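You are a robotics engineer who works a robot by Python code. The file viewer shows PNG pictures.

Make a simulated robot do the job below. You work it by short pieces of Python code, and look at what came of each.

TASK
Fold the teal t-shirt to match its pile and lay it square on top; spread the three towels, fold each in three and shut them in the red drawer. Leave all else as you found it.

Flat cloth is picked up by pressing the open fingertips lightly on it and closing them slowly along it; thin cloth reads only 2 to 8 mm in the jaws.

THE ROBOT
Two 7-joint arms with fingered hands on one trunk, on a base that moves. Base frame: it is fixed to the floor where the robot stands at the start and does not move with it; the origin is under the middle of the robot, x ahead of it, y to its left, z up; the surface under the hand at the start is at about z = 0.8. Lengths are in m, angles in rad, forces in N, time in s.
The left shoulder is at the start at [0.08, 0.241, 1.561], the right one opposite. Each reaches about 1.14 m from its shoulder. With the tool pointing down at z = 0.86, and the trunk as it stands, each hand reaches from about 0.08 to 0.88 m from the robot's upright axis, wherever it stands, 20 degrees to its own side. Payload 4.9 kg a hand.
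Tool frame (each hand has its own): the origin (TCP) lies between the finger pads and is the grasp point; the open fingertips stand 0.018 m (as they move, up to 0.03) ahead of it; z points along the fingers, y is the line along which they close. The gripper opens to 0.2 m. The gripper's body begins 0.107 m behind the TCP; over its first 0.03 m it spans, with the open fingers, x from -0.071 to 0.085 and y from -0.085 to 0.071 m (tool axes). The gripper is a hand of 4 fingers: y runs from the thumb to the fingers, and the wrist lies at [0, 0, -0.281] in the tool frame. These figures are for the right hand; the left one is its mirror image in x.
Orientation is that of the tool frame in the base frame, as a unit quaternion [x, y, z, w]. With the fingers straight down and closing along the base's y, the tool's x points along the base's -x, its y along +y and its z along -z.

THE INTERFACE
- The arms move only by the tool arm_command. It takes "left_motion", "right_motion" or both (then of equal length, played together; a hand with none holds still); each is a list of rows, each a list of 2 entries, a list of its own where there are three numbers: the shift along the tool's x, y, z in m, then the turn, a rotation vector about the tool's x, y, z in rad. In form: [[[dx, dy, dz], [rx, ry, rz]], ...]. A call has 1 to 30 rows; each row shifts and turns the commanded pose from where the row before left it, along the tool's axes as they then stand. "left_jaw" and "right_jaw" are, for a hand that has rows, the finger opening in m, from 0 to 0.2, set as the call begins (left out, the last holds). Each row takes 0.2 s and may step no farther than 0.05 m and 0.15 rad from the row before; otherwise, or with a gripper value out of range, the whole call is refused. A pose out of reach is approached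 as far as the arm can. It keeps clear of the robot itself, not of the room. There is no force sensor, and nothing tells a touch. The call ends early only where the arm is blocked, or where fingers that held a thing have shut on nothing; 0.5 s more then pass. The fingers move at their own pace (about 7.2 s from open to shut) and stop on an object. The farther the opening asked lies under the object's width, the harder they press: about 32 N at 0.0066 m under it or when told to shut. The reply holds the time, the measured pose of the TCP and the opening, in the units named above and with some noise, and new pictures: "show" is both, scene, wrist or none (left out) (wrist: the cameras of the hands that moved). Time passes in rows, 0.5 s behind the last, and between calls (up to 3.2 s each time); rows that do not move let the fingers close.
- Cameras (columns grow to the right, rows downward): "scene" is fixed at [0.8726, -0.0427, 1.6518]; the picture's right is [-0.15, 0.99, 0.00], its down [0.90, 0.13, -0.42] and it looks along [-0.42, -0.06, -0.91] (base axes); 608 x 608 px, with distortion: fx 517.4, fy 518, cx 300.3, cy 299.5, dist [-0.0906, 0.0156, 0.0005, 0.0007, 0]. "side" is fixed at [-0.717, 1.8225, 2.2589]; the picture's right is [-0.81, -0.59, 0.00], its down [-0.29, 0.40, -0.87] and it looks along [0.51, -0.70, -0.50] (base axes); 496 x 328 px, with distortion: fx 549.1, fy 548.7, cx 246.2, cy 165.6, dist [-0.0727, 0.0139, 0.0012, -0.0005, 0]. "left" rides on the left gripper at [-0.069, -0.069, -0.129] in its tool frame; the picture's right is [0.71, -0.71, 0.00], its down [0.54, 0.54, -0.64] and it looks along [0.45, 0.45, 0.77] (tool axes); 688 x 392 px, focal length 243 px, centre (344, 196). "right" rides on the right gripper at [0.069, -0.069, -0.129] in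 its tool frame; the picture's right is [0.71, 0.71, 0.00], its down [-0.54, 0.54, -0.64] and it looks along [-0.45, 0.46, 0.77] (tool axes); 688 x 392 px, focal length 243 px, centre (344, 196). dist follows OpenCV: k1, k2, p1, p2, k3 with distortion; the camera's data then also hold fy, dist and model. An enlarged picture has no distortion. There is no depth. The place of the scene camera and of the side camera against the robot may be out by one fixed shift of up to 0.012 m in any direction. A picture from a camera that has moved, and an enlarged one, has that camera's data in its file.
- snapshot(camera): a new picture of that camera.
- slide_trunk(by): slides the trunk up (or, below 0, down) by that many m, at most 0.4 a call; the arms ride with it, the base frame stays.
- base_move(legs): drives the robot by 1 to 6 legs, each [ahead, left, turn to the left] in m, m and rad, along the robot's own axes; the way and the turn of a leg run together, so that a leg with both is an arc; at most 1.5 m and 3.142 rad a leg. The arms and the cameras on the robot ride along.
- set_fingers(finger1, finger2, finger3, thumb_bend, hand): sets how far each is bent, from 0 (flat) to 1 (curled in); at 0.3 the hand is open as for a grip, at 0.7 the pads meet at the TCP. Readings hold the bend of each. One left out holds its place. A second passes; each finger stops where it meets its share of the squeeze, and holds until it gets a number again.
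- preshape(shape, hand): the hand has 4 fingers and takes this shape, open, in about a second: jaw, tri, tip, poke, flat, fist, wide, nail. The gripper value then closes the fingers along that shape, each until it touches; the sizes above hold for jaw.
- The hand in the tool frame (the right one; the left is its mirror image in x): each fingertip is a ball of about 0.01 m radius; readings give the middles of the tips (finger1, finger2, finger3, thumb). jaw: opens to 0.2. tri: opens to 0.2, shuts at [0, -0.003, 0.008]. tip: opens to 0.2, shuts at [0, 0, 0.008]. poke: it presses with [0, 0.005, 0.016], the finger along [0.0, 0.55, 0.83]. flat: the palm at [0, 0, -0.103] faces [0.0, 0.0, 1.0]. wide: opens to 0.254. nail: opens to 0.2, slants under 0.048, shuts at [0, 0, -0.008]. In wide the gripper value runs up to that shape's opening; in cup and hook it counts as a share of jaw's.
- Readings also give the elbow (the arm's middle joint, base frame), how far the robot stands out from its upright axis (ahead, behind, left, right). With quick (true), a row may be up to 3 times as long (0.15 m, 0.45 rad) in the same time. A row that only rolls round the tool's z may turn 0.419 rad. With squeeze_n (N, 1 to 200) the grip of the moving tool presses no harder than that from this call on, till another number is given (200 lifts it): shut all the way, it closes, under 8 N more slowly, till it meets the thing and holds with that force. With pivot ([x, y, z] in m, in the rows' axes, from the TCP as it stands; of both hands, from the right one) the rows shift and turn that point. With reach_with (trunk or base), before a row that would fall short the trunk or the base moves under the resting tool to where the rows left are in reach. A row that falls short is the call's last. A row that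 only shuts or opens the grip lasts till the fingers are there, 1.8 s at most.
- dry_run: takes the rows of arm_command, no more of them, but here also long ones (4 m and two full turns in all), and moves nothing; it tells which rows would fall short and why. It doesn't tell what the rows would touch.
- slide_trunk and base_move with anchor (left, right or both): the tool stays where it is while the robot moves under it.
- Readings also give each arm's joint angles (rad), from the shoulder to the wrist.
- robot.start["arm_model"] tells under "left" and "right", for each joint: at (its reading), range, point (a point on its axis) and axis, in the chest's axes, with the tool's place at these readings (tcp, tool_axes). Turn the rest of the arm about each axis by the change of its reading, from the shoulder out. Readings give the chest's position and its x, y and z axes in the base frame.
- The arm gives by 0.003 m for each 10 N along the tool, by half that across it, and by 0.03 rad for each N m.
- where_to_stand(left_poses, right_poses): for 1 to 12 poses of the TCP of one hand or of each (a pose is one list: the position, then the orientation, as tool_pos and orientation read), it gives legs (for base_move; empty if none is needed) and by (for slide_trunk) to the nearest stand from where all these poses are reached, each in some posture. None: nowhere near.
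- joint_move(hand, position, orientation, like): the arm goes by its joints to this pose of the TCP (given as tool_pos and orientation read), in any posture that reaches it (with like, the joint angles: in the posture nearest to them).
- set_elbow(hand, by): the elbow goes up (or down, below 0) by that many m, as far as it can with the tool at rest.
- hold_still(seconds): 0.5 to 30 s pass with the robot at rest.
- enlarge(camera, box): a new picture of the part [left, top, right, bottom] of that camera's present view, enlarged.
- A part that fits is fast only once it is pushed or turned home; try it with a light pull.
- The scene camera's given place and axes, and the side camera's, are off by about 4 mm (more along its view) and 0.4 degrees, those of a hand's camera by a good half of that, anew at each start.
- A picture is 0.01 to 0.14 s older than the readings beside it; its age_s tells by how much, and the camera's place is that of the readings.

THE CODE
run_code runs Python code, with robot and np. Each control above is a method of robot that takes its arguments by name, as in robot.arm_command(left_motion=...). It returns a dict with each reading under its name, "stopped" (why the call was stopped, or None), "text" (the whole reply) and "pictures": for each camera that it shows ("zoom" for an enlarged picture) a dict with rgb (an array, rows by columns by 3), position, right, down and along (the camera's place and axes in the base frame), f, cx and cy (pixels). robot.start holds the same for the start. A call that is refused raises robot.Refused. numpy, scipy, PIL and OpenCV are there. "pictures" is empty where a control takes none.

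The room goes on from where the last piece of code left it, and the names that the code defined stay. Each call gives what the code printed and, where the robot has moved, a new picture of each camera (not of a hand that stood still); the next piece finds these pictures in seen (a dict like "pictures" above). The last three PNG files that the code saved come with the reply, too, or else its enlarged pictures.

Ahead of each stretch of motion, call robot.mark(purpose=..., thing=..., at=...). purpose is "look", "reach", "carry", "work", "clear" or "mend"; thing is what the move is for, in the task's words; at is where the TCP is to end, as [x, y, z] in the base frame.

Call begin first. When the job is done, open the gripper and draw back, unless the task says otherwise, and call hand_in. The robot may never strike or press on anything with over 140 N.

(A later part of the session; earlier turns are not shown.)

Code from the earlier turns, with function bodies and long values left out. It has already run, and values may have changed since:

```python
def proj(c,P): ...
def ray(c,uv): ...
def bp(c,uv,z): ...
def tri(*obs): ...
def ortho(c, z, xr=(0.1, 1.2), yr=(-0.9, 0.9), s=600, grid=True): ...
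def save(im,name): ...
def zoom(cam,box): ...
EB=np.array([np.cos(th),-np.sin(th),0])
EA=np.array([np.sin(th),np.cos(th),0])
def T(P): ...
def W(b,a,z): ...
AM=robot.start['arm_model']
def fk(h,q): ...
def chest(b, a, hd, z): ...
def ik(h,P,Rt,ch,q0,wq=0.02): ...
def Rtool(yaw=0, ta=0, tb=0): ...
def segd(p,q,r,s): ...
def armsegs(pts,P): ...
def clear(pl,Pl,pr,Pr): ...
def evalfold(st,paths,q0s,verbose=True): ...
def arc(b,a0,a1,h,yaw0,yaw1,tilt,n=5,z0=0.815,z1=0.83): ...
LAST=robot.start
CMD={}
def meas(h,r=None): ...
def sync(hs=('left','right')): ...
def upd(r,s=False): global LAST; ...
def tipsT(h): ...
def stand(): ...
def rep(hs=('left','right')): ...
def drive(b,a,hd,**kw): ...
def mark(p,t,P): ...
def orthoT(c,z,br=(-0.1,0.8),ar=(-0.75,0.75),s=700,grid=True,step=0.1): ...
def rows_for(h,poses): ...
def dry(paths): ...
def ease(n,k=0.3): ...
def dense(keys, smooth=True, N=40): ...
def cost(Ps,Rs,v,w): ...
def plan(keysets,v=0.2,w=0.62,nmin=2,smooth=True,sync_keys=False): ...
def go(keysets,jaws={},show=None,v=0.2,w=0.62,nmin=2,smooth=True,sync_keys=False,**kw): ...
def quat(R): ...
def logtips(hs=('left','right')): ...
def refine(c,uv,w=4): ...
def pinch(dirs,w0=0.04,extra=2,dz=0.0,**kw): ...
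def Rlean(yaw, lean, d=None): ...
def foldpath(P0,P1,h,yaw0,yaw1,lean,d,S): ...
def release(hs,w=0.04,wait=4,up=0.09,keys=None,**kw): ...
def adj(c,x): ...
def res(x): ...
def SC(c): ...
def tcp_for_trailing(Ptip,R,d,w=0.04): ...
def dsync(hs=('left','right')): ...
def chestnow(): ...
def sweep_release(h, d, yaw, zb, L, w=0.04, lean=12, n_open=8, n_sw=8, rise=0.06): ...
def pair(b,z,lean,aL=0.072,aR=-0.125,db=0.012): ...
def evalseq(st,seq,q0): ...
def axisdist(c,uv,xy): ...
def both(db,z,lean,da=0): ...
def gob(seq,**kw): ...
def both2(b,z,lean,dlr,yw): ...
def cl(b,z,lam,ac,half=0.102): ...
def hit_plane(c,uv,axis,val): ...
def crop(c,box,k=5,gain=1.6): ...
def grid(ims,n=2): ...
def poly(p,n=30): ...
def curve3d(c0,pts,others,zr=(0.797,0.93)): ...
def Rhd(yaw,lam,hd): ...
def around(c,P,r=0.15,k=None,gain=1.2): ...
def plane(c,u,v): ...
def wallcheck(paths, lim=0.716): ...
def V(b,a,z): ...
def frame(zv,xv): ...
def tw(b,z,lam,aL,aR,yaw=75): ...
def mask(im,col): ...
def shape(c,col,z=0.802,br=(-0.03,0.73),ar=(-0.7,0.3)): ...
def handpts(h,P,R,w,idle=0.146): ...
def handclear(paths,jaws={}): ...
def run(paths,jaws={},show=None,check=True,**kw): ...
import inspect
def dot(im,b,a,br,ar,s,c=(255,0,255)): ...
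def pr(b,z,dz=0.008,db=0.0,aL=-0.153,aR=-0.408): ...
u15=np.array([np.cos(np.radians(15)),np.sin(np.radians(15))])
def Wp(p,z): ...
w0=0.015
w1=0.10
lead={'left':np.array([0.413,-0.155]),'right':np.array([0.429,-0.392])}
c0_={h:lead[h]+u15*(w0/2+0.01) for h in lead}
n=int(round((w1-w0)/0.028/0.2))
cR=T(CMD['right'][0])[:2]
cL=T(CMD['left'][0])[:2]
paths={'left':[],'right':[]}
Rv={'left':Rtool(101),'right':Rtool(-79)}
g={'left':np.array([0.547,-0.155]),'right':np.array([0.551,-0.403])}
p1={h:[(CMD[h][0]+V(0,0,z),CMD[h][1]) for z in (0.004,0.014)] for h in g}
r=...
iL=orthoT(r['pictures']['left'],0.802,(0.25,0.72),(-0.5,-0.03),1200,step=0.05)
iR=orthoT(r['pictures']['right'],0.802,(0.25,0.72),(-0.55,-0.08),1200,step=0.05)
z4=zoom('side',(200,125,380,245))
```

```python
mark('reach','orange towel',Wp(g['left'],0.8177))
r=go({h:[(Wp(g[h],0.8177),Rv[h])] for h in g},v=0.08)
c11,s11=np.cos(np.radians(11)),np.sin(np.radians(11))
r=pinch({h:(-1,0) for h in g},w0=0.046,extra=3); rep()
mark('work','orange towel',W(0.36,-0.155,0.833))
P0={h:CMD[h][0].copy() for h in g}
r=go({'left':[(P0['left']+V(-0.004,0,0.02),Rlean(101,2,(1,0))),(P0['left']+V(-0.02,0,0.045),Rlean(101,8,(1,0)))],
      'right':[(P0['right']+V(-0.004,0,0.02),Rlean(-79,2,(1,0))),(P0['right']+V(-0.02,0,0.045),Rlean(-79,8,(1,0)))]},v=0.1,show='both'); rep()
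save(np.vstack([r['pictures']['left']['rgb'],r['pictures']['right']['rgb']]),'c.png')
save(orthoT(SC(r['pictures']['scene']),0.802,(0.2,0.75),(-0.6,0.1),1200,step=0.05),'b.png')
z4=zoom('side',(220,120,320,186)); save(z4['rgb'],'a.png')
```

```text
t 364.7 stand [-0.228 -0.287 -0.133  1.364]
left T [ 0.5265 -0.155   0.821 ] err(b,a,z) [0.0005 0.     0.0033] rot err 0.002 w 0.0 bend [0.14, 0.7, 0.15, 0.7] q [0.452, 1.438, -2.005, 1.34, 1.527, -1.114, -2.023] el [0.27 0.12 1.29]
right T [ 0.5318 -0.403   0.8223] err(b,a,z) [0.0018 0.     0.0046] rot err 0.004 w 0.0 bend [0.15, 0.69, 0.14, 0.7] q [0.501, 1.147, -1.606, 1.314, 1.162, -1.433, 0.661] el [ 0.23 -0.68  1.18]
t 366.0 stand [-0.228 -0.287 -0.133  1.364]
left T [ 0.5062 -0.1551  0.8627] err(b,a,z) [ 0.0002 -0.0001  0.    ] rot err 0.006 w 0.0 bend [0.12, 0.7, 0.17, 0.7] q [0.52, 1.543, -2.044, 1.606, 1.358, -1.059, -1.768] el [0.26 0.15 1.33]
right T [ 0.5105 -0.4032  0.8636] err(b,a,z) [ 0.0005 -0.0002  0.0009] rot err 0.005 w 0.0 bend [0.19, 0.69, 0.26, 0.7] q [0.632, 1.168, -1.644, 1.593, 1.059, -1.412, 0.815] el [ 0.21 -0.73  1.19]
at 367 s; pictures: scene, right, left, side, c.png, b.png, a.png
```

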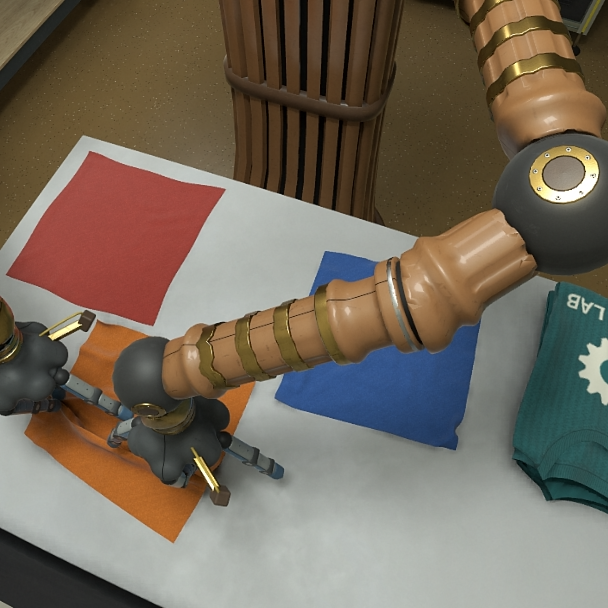

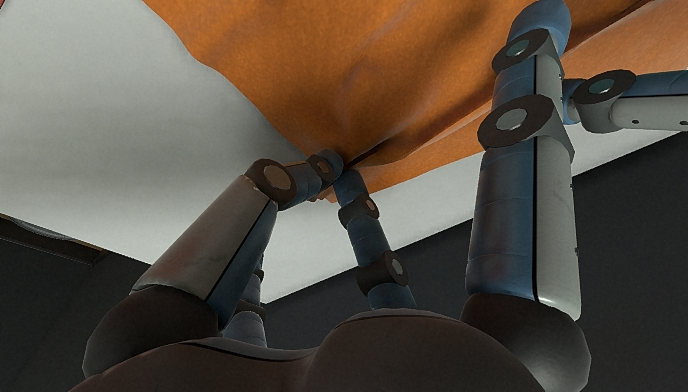

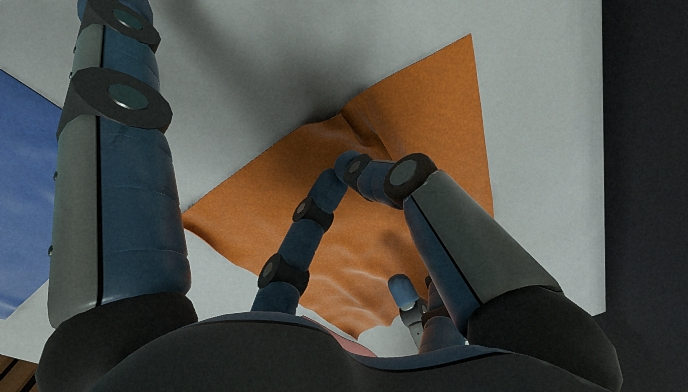

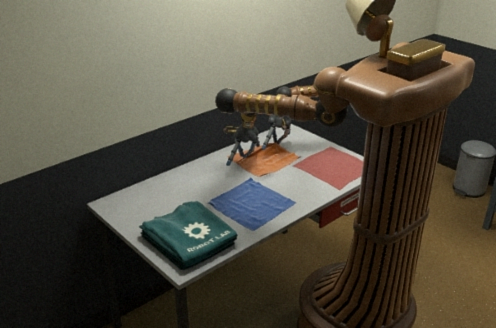

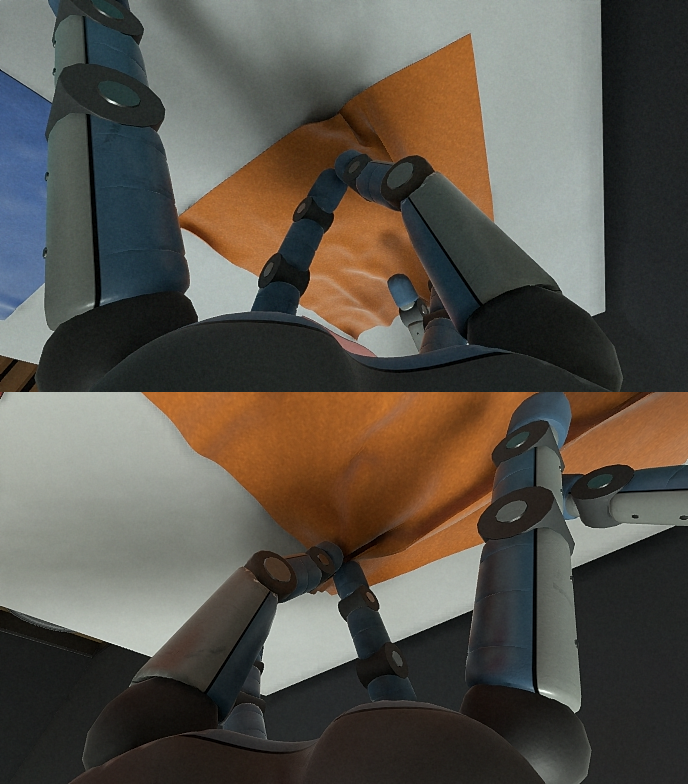

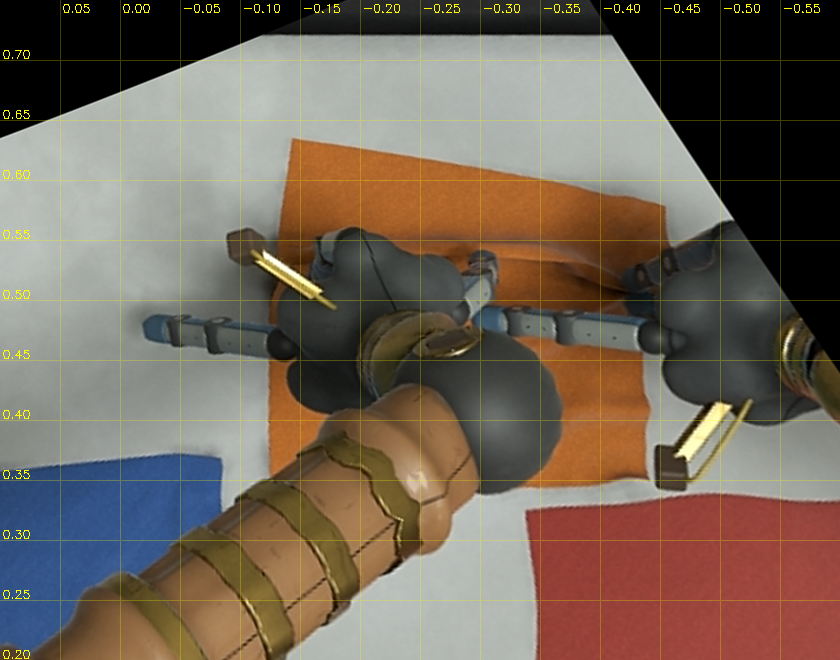

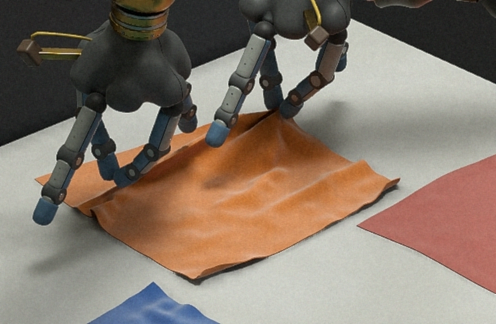

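```python
zl=zoom('left',(220,20,520,230)); save(zl['rgb'],'a.png')
save(orthoT(zl,0.803,(0.42,0.66),(-0.30,-0.08),3000,step=0.02),'b.png')
z4=zoom('side',(225,145,275,178)); save(z4['rgb'],'c.png')
print(tipsT('left'),LAST['left_fingertips'],LAST['right_fingertips'])
```

```text
[[ 0.48   -0.022   0.8662]
 [ 0.5001 -0.157   0.8524]
 [ 0.5305 -0.2826  0.8639]
 [ 0.5165 -0.1533  0.8543]] [[-0.1356, 0.0, -0.0041], [0.0007, 0.0078, 0.0093], [0.1298, 0.0002, -0.0007], [0.0002, -0.0091, 0.0098]] [[0.1234, -0.0002, 0.0035], [-0.0001, 0.0061, 0.0105], [-0.1153, 0.0, 0.0058], [-0.0004, -0.013, 0.0111]]
at 367 s; pictures: a.png, b.png, c.png
```

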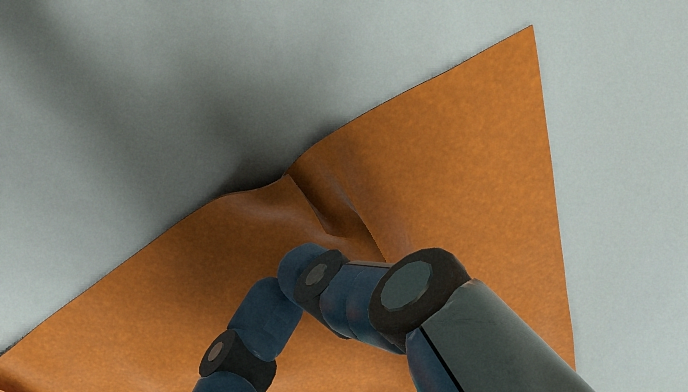

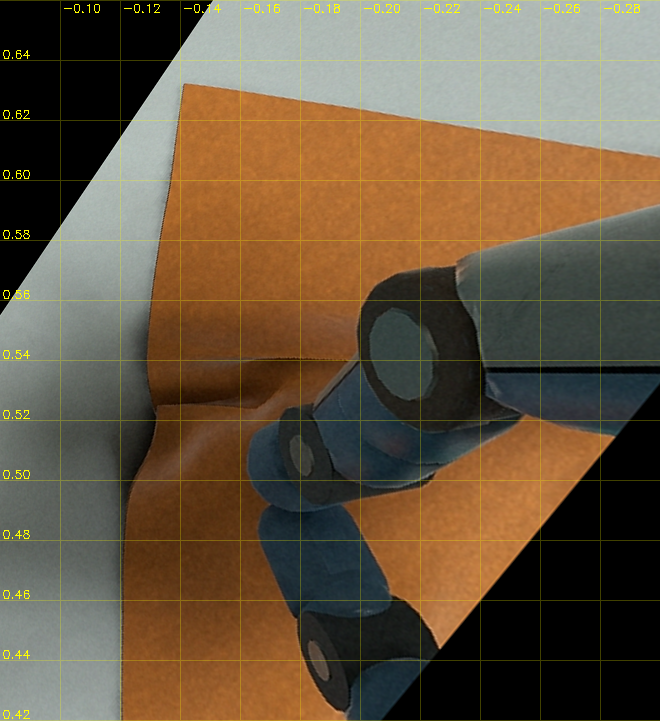

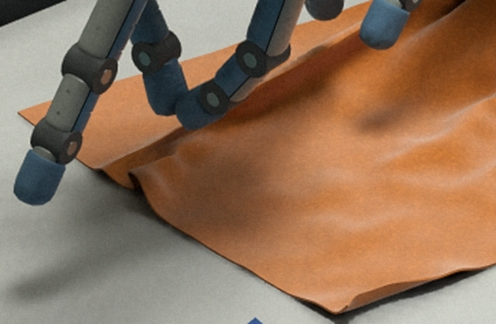

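```python
gl=np.array([0.534,-0.160])
mark('mend','orange towel',Wp(gl,0.8167))
r=go({'left':[(Wp(gl+[-0.008,0],0.86),Rlean(99,2,(1,0))),(Wp(gl,0.845),Rtool(97)),(Wp(gl,0.8167),Rtool(97))]},jaws={'left':0.056},v=0.05,nmin=12); rep(('left',))
r=pinch({'left':(-0.992,-0.12)},w0=0.056,extra=4); rep(('left',))
PL=CMD['left'][0].copy()
r=go({'left':[(PL+V(-0.002,0.002,0.02),Rlean(98,3,(1,0))),(PL+V(-0.006,0.005,0.04),Rlean(100,8,(1,0)))]},v=0.1,show='both'); rep()
save(orthoT(SC(r['pictures']['scene']),0.802,(0.2,0.75),(-0.6,0.1),1200,step=0.05),'b.png')
z4=zoom('side',(220,120,320,186)); save(z4['rgb'],'a.png')
```

```text
t 369.5 stand [-0.228 -0.287 -0.133  1.364]
left T [ 0.5345 -0.1602  0.8193] err(b,a,z) [ 0.0005 -0.0002  0.0026] rot err 0.005 w 0.0568 bend [0.0, 0.59, 0.0, 0.59] q [0.431, 1.436, -2.009, 1.306, 1.543, -1.107, -2.11] el [0.27 0.11 1.29]
t 372.8 stand [-0.228 -0.287 -0.133  1.364]
left T [ 0.5096 -0.1633  0.8205] err(b,a,z) [ 0.0014 -0.0002  0.0038] rot err 0.007 w 0.0 bend [0.2, 0.69, 0.19, 0.7] q [0.463, 1.445, -2.018, 1.401, 1.504, -1.105, -2.037] el [0.26 0.12 1.29]
t 373.9 stand [-0.228 -0.287 -0.133  1.363]
left T [ 0.5024 -0.1578  0.8567] err(b,a,z) [0.0002 0.0003 0.    ] rot err 0.008 w 0.0 bend [0.26, 0.69, 0.26, 0.7] q [0.518, 1.538, -2.051, 1.613, 1.346, -1.052, -1.777] el [0.26 0.15 1.33]
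right T [ 0.5105 -0.4032  0.8637] err(b,a,z) [ 0.0005 -0.0002  0.001 ] rot err 0.006 w 0.0 bend [0.19, 0.69, 0.26, 0.7] q [0.63, 1.169, -1.642, 1.592, 1.061, -1.414, 0.813] el [ 0.21 -0.73  1.19]
at 375 s; pictures: scene, left, side, b.png, a.png
```

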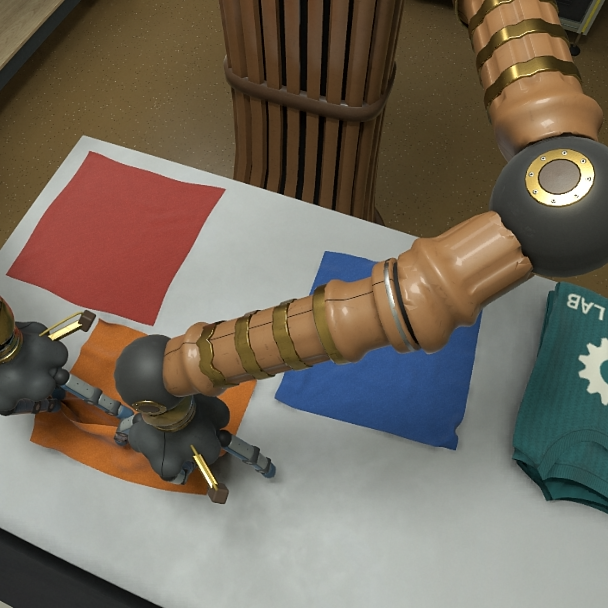

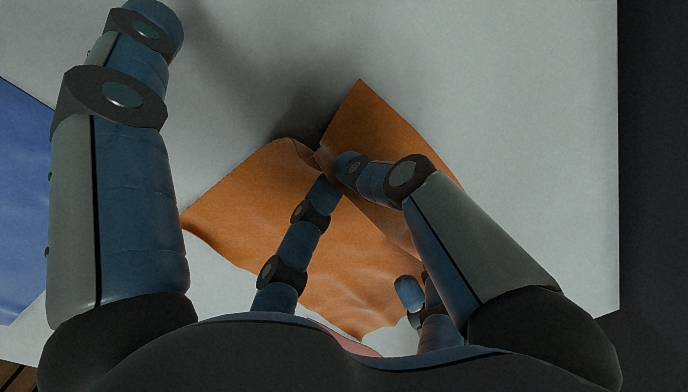

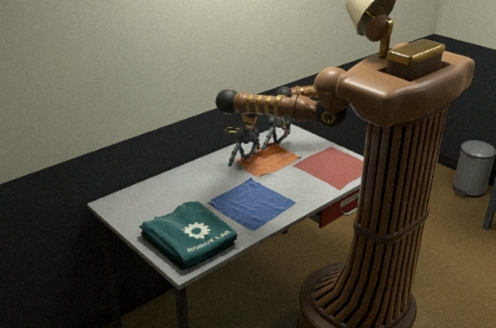

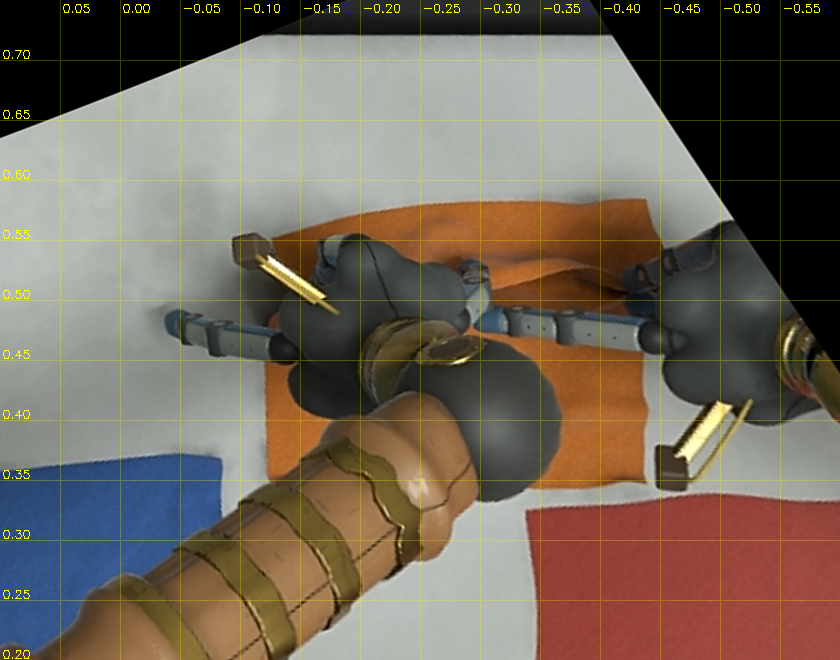

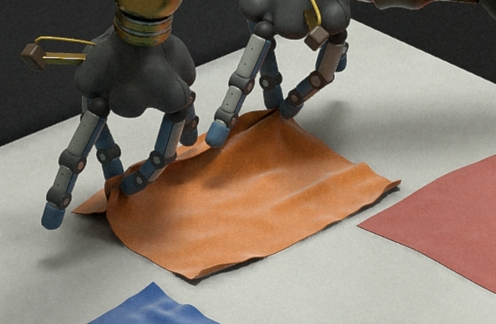

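```python
mark('work','orange towel',W(0.368,-0.153,0.833))
kL=[(0.472,0.873,15),(0.435,0.878,24),(0.395,0.864,33),(0.368,0.833,40)]
kR=[(0.477,0.884,15),(0.437,0.888,24),(0.391,0.868,33),(0.362,0.833,40)]
r=go({'left':[(W(b,-0.153,z),Rlean(101,l,(1,0))) for b,z,l in kL],'right':[(W(b,-0.405,z),Rlean(-79,l,(1,0))) for b,z,l in kR]},v=0.09,sync_keys=True,show='both'); rep()
save(orthoT(SC(r['pictures']['scene']),0.804,(0.2,0.65),(-0.6,0.0),1500,step=0.05),'b.png')
z4=zoom('side',(230,130,330,196)); save(z4['rgb'],'a.png')
```

```text
t 377.6 stand [-0.228 -0.287 -0.133  1.363]
left T [ 0.3678 -0.1532  0.832 ] err(b,a,z) [-0.0002 -0.0002 -0.001 ] rot err 0.009 w 0.0 bend [0.26, 0.69, 0.26, 0.7] q [0.543, 1.428, -2.332, 2.154, 0.337, -1.442, -0.916] el [0.24 0.16 1.27]
right T [ 0.3621 -0.4058  0.8334] err(b,a,z) [ 0.0001 -0.0008  0.0004] rot err 0.006 w 0.0 bend [0.19, 0.69, 0.26, 0.7] q [1.1, 0.981, -2.154, 2.208, 0.113, -1.258, 1.237] el [ 0.05 -0.83  1.1 ]
at 379 s; pictures: scene, right, left, side, b.png, a.png
```

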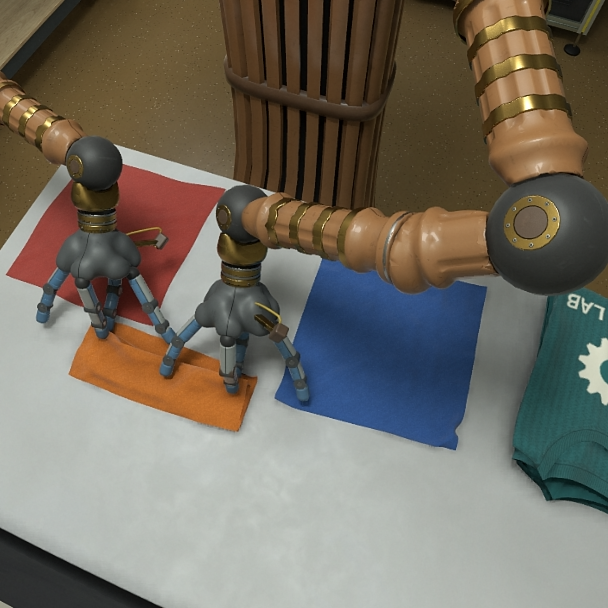

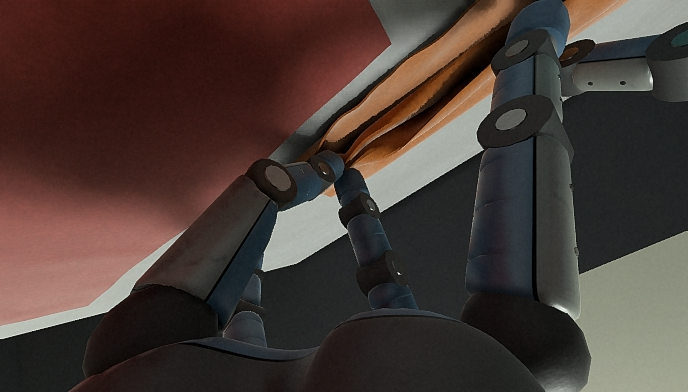

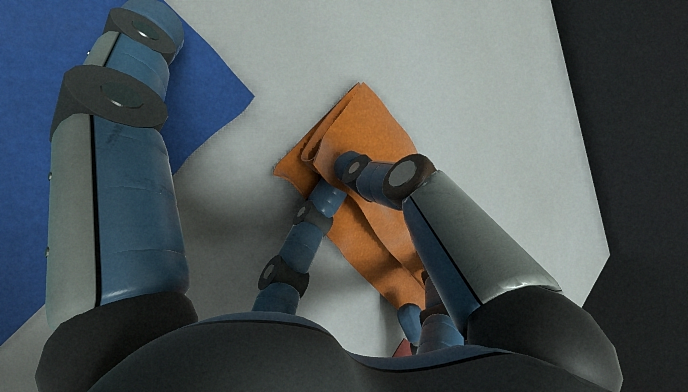

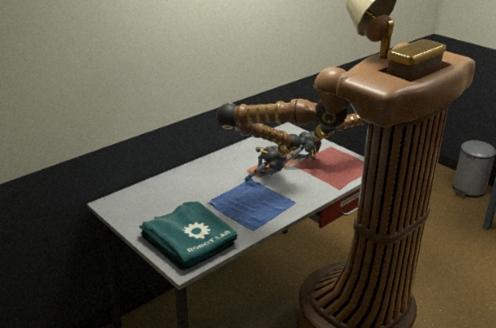

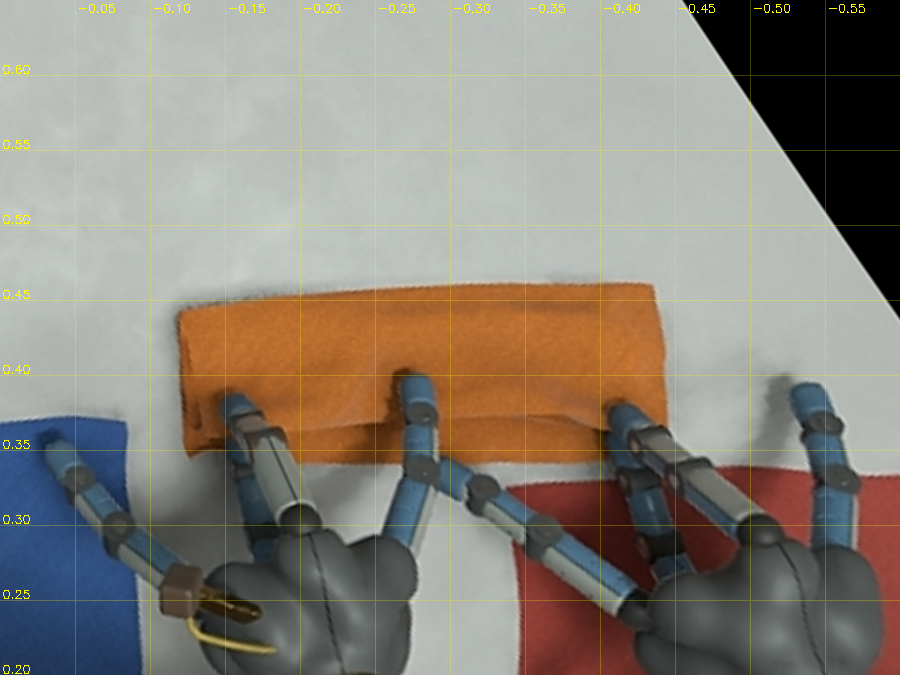

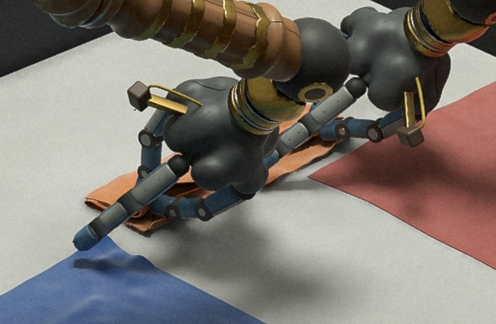

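```python
zl=zoom('left',(240,60,460,330)); z1=zoom('scene',(60,310,270,440)); zr=zoom('right',(280,0,620,220))
save(z1['rgb'],'a.png'); save(np.vstack([zl['rgb'],zr['rgb']]),'b.png')
z4=zoom('side',(240,155,275,180)); save(z4['rgb'],'c.png')
```

```text
at 383 s; pictures: a.png, b.png, c.png
```

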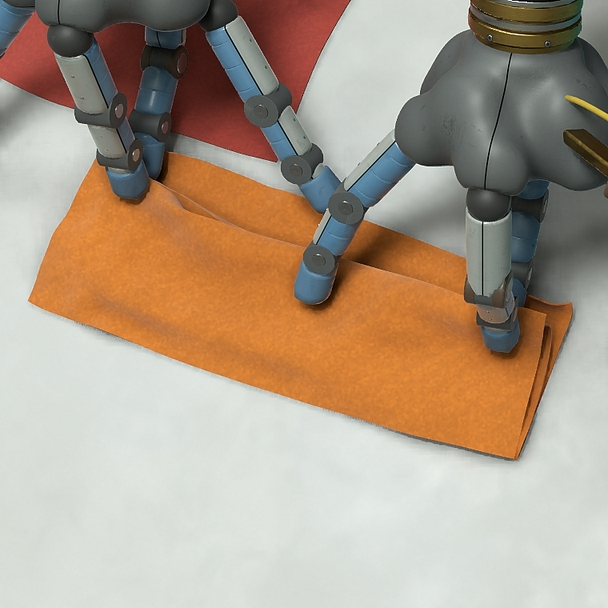

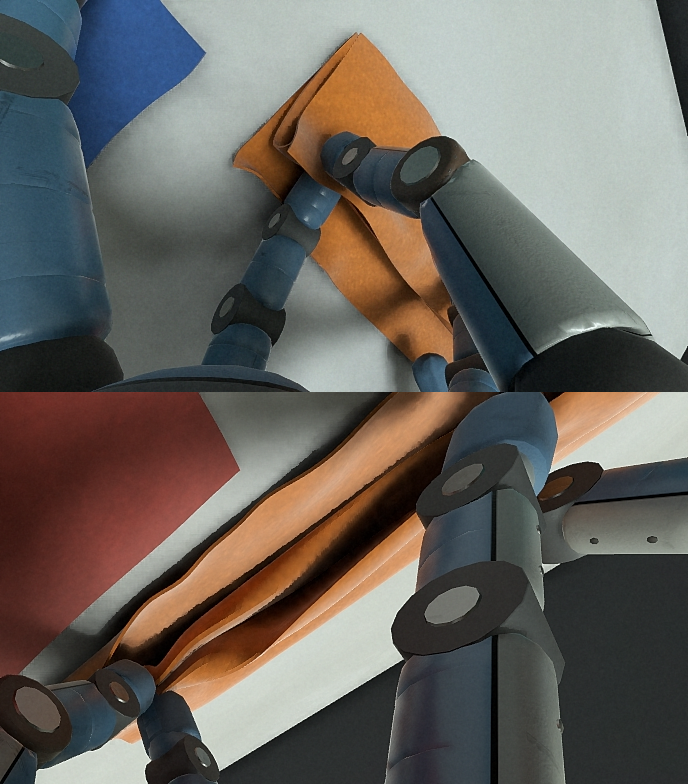

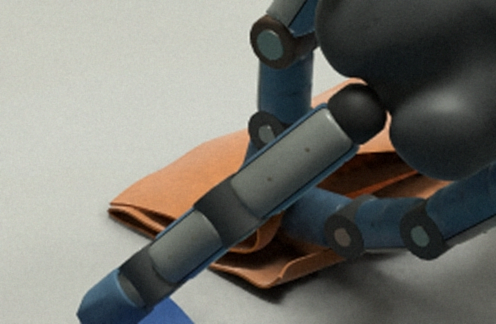

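```python
def let_go(h,d,w=0.03,back=0.04,rise=0.06,n_open=6):
    # open with the lower finger at rest, slide it out along d, then rise
    P0,R=CMD[h]; v=d[0]*EB+d[1]*EA; up=R[:,1]*np.sign(R[2,1]); out=[]
    for i in range(n_open):
        s=(i+1)/n_open; out.append((P0+up*min(w,0.028*0.2*(i+1))/2+v*back*0.45*max(0,(s-0.3)/0.7)**1.5,R))
    Pe=out[-1][0]
    for s in ease(5,0.3)[:]:
        out.append((Pe+v*back*0.55*min(1,s*2.2)+np.array([0,0,rise*max(0,(s-0.15)/0.85)**1.3]),R))
    return out
mark('work','orange towel',W(0.356,-0.153,0.832))
go({'left':[(W(0.356,-0.153,0.832),CMD['left'][1])],'right':[(W(0.349,-0.405,0.832),CMD['right'][1])]},v=0.04,nmin=3)
mark('clear','orange towel',W(0.33,-0.153,0.90))
paths={h:let_go(h,(-1,0)) for h in('left','right')}
r=run(paths,{'left':0.03,'right':0.03},show='both'); rep()
save(orthoT(SC(r['pictures']['scene']),0.804,(0.2,0.65),(-0.6,0.0),1500,step=0.05),'b.png')
z1=zoom('scene',(60,310,270,440)); save(z1['rgb'],'a.png')
zl=zoom('left',(240,60,560,330)); save(zl['rgb'],'c.png')
for k in AM['left']: print(k, AM['left'][k] if k!='joints' else [(j['range']) for j in AM['left'][k]])
```

```text
t 387.5 stand [-0.228 -0.287 -0.133  1.363]
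left T [ 0.327  -0.1506  0.9009] err(b,a,z) [-0.0003  0.0002 -0.0007] rot err 0.006 w 0.0323 bend [0.0, 0.64, 0.0, 0.64] q [0.578, 1.497, -2.267, 2.353, 0.403, -1.571, -0.902] el [0.24 0.17 1.3 ]
right T [ 0.3213 -0.4023  0.9012] err(b,a,z) [ 0.001   0.0005 -0.0004] rot err 0.006 w 0.0314 bend [0.0, 0.64, 0.0, 0.64] q [1.115, 1.012, -2.121, 2.405, 0.155, -1.428, 1.243] el [ 0.05 -0.84  1.11]
at [-0.92625, 0.81978, 1.45403, 1.6441, -0.81996, -1.70431, 0.95312]
range [[-1.8675, 1.8675], [-1.15192, 2.16421], [-2.56563, 2.56563], [0.03491, 2.56563], [-2.86234, 2.86234], [-2.00713, 2.00713], [-3.00197, 3.00197]]
point [[0.0726, 0.244, 0.1103], [0.0731, 0.2438, 0.0], [0.1324, 0.1653, -0.0911], [0.3057, 0.004, -0.3001], [0.4331, 0.0574, -0.3097], [0.6595, 0.2187, -0.2712], [0.66, 0.2186, -0.3412]]
axis [[-0.0044, 0.0019, 1.0], [-0.7994, -0.6008, -0.0024], [-0.4423, 0.5856, 0.6793], [0.3109, -0.6104, 0.7286], [-0.8067, -0.5748, -0.1374], [0.5796, -0.8149, 0.0065], [-0.0073, 0.0028, 1.0]]
slides [False, False, False, False, False, False, False]
tcp [0.6615, 0.218, -0.5519]
tool_axes [[-1.0, -0.0005, -0.0073], [-0.0005, 1.0, -0.0028], [0.0073, -0.0028, -1.0]]
at 388 s; pictures: scene, right, left, side, b.png, a.png, c.png
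```

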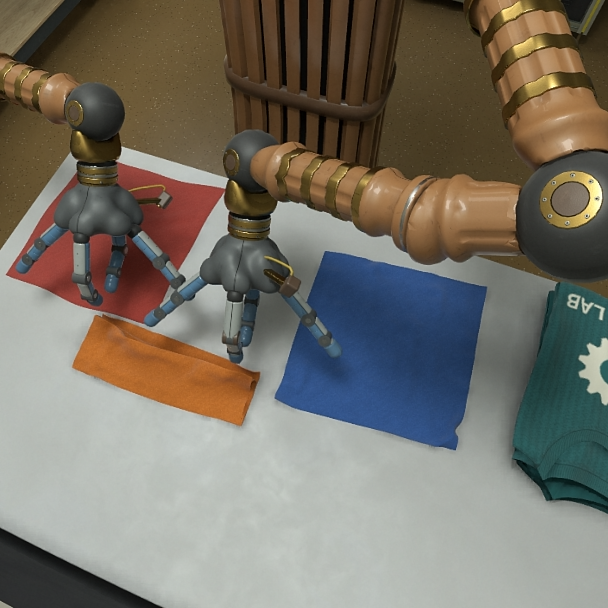

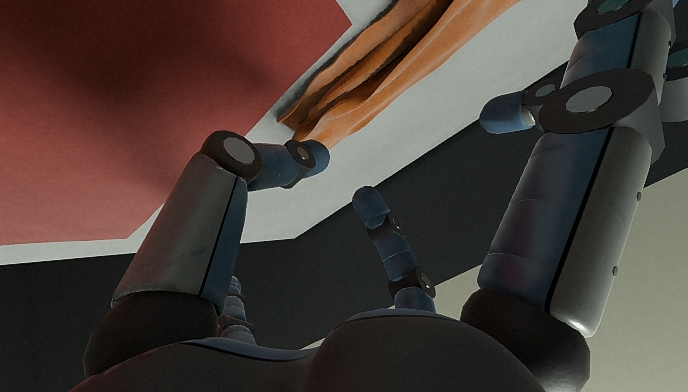

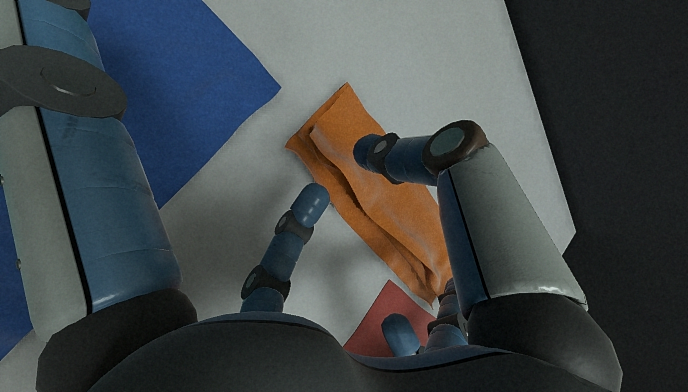

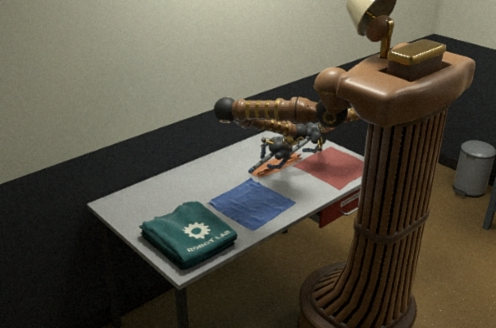

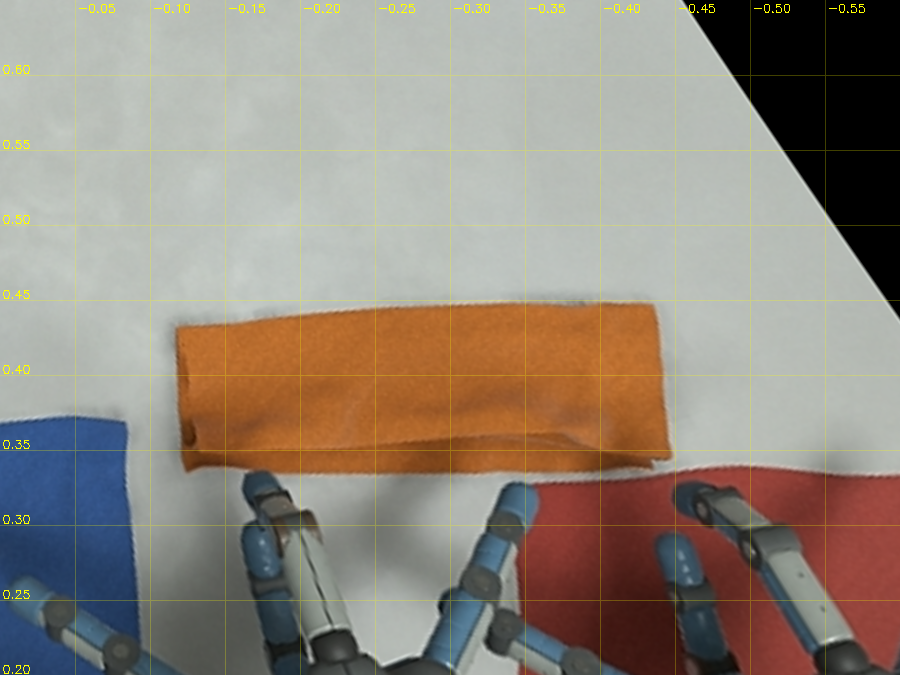

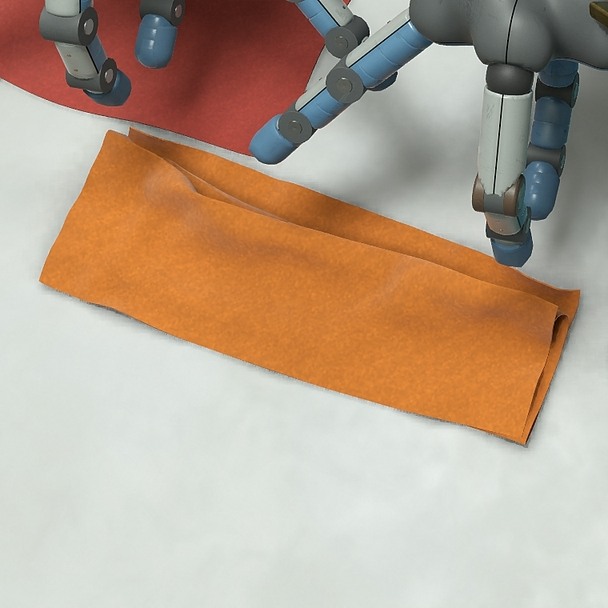

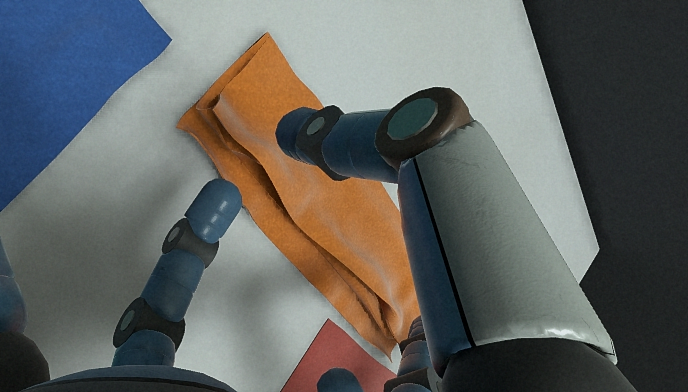

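```python
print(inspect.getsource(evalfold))
cs=SC(seen['scene']); S30=dict(seen)
save(orthoT(cs,0.802,(-0.05,0.45),(-0.2,0.45),1500,step=0.05),'a.png')
q0={h:np.array(LAST[h+'_joint angles']) for h in('left','right')}
def zseq(gL,gR,rot,stag=8):
    n=np.array([np.cos(np.radians(rot)),np.sin(np.radians(rot))]); out=[]
    for d,z,l in [(0,0.86,0),(0,0.818,0),(0.07,0.885,15),(0.14,0.88,28),(0.195,0.833,38),(0.22,0.89,38)]:
        out.append({'left':(Wp(gL-n*d,z),Rlean(90+rot+stag,l,(1,0))),'right':(Wp(gR-n*d,z),Rlean(-90+rot+stag,l,(1,0)))})
    return out
sb=zseq(np.array([0.247,0.155]),np.array([0.268,-0.055]),6); sr_=zseq(np.array([0.22,-0.368]),np.array([0.225,-0.632]),0)
for st in [(-0.50,-0.25,0,1.40),(-0.50,-0.25,0,1.48),(-0.45,-0.25,0,1.48),(-0.45,0.0,0,1.45),(-0.5,-0.42,0,1.45)]:
    print(st); 
    print(' blue',evalseq(st,sb,q0)); print(' red',evalseq(st,sr_,q0))
```

```text
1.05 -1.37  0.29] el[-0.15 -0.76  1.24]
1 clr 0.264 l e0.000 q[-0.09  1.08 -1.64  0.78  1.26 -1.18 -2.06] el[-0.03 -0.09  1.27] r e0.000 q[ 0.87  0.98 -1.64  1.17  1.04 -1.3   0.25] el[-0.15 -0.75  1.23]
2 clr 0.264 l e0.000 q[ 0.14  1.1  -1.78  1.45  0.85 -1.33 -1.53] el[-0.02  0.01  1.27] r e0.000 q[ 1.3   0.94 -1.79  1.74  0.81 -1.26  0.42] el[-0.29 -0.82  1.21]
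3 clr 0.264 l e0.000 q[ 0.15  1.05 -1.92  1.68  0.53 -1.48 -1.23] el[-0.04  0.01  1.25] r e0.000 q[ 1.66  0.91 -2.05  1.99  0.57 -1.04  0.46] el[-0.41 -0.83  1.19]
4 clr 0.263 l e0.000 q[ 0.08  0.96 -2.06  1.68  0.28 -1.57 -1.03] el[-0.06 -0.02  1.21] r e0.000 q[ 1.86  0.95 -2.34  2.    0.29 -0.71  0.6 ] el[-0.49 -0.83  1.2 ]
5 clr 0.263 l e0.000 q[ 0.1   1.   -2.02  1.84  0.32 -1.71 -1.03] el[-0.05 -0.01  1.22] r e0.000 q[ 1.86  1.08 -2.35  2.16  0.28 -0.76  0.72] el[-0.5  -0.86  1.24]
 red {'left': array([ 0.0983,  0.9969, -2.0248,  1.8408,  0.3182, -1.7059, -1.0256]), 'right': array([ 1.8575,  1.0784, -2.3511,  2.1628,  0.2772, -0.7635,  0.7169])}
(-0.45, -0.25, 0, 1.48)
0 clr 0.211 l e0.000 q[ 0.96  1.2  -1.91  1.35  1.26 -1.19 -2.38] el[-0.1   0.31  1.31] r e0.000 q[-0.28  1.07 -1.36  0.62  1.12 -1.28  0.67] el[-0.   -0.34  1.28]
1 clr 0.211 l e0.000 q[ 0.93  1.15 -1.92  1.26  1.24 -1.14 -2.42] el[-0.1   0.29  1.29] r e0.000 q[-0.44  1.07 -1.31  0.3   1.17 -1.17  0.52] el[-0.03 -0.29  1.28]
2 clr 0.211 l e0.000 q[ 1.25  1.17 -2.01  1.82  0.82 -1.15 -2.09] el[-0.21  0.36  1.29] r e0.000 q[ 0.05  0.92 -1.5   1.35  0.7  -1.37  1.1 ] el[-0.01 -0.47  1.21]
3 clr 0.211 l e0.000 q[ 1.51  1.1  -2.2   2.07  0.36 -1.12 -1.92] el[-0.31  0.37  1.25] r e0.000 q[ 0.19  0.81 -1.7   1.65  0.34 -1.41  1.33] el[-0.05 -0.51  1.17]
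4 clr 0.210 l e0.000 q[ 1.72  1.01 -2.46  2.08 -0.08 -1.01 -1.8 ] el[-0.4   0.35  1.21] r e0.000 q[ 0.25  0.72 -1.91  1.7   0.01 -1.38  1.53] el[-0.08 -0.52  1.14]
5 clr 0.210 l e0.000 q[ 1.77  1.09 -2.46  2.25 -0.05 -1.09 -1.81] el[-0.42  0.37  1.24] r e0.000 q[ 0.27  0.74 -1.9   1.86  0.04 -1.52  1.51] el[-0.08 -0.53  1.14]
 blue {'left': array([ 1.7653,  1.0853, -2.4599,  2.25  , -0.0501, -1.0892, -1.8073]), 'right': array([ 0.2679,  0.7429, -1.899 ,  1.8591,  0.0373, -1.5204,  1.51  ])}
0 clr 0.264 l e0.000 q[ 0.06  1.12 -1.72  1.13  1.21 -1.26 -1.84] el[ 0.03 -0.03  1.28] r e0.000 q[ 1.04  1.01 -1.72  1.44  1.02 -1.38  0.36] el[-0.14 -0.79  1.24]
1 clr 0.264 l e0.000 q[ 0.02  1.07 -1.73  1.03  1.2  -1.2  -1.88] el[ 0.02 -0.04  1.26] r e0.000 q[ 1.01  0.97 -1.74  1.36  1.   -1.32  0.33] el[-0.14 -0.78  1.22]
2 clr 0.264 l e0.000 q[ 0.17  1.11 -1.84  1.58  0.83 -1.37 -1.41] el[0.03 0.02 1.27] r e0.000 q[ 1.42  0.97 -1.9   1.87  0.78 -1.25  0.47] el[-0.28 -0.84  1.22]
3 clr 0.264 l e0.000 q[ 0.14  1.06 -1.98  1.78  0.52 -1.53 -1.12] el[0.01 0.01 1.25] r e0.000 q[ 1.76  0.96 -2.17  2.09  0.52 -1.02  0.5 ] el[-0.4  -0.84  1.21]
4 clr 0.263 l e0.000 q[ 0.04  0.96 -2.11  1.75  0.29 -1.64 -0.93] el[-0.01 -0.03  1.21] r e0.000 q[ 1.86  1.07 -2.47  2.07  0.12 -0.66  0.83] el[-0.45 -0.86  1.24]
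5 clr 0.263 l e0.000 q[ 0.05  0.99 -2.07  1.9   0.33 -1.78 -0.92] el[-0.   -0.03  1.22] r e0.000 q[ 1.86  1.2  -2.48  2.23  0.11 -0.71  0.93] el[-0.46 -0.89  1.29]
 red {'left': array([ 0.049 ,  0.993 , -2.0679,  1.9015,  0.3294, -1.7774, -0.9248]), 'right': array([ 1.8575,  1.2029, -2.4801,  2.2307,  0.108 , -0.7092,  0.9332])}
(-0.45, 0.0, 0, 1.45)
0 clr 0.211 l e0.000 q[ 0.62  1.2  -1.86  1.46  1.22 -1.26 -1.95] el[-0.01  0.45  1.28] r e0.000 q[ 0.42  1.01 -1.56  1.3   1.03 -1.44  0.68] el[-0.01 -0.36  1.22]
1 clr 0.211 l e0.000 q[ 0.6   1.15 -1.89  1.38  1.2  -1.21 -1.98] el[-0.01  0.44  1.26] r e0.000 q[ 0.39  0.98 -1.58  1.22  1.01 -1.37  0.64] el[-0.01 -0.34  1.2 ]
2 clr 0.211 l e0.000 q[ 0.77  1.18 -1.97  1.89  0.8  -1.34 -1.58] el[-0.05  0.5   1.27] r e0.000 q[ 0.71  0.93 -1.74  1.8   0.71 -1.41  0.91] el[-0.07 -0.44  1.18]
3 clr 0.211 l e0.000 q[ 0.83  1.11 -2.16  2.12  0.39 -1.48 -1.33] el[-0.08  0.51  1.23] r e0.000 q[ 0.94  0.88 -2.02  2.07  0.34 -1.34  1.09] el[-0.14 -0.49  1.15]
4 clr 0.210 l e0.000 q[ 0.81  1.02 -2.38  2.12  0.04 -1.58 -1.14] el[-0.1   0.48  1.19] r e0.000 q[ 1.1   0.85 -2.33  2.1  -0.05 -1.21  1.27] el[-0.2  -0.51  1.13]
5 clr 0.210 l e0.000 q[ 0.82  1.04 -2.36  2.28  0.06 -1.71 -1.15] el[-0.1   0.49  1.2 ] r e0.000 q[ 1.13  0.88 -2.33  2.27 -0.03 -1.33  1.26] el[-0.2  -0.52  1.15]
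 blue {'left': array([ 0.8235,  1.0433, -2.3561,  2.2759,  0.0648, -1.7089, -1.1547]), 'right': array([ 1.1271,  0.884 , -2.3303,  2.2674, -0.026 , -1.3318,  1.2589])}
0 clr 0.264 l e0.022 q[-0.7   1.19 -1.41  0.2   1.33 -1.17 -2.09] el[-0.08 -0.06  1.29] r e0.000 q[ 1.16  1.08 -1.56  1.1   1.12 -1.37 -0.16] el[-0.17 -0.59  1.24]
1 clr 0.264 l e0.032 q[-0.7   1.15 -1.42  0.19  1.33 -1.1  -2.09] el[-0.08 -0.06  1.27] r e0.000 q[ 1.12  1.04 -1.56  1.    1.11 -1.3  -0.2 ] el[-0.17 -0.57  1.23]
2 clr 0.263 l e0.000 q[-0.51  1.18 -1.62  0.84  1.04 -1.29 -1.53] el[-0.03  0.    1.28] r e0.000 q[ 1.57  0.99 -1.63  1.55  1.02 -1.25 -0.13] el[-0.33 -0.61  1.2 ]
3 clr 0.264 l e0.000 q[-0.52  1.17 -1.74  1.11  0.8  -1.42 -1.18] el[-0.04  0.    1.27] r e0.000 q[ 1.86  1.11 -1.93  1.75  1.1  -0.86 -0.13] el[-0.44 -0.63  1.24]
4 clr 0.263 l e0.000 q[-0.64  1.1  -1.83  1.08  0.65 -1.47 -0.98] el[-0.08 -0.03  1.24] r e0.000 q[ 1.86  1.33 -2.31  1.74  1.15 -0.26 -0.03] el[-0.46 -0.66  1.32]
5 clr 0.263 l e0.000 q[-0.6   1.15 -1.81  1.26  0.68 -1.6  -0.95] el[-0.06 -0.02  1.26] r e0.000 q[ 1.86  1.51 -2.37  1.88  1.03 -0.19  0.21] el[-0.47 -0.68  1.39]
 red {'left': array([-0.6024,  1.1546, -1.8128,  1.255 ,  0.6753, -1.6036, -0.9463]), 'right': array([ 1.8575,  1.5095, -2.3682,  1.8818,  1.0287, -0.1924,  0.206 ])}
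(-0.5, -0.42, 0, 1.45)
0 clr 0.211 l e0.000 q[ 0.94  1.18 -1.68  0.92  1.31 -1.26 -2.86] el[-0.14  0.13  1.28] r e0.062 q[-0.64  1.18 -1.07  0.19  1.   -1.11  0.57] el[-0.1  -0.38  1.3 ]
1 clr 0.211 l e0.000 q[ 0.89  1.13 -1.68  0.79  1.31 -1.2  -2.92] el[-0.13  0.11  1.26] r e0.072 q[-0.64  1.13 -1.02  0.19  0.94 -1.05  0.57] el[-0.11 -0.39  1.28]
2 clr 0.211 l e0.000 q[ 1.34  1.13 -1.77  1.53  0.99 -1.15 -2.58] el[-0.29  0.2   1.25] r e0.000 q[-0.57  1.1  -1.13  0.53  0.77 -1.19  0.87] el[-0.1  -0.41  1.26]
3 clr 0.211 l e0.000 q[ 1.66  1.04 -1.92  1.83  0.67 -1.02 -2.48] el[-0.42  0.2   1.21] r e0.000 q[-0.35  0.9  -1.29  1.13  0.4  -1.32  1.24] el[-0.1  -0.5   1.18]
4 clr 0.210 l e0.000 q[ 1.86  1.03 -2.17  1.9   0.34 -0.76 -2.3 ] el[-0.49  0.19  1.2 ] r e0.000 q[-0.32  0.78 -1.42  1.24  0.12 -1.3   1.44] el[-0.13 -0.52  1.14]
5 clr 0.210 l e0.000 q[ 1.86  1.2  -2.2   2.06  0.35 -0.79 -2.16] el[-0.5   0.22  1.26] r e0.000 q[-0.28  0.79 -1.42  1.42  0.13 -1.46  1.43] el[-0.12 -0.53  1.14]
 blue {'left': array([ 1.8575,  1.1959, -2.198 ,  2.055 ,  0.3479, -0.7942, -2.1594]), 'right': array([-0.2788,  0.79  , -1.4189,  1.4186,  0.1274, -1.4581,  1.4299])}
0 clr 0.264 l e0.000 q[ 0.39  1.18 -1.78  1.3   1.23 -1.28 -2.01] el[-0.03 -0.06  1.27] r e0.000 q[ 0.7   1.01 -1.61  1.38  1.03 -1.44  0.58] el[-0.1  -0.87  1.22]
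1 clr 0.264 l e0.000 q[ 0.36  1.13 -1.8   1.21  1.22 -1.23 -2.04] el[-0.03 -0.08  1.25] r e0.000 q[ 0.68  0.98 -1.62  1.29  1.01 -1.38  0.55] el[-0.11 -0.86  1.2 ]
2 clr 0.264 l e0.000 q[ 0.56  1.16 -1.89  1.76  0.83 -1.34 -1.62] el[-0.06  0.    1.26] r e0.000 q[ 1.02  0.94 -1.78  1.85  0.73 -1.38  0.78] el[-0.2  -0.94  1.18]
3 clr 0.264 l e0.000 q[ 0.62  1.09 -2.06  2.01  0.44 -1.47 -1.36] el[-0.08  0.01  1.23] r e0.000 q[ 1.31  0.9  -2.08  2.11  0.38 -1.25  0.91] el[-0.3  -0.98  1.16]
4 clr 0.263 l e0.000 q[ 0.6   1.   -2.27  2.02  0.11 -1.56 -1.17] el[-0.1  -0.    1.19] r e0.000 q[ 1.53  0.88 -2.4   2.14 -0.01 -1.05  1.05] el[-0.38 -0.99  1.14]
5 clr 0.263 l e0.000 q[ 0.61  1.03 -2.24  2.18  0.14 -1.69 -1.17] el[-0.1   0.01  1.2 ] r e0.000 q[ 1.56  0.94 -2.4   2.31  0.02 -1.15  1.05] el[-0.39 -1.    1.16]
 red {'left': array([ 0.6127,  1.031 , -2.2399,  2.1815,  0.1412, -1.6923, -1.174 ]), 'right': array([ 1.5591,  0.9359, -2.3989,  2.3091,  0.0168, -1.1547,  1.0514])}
at 388 s; pictures: a.png
```

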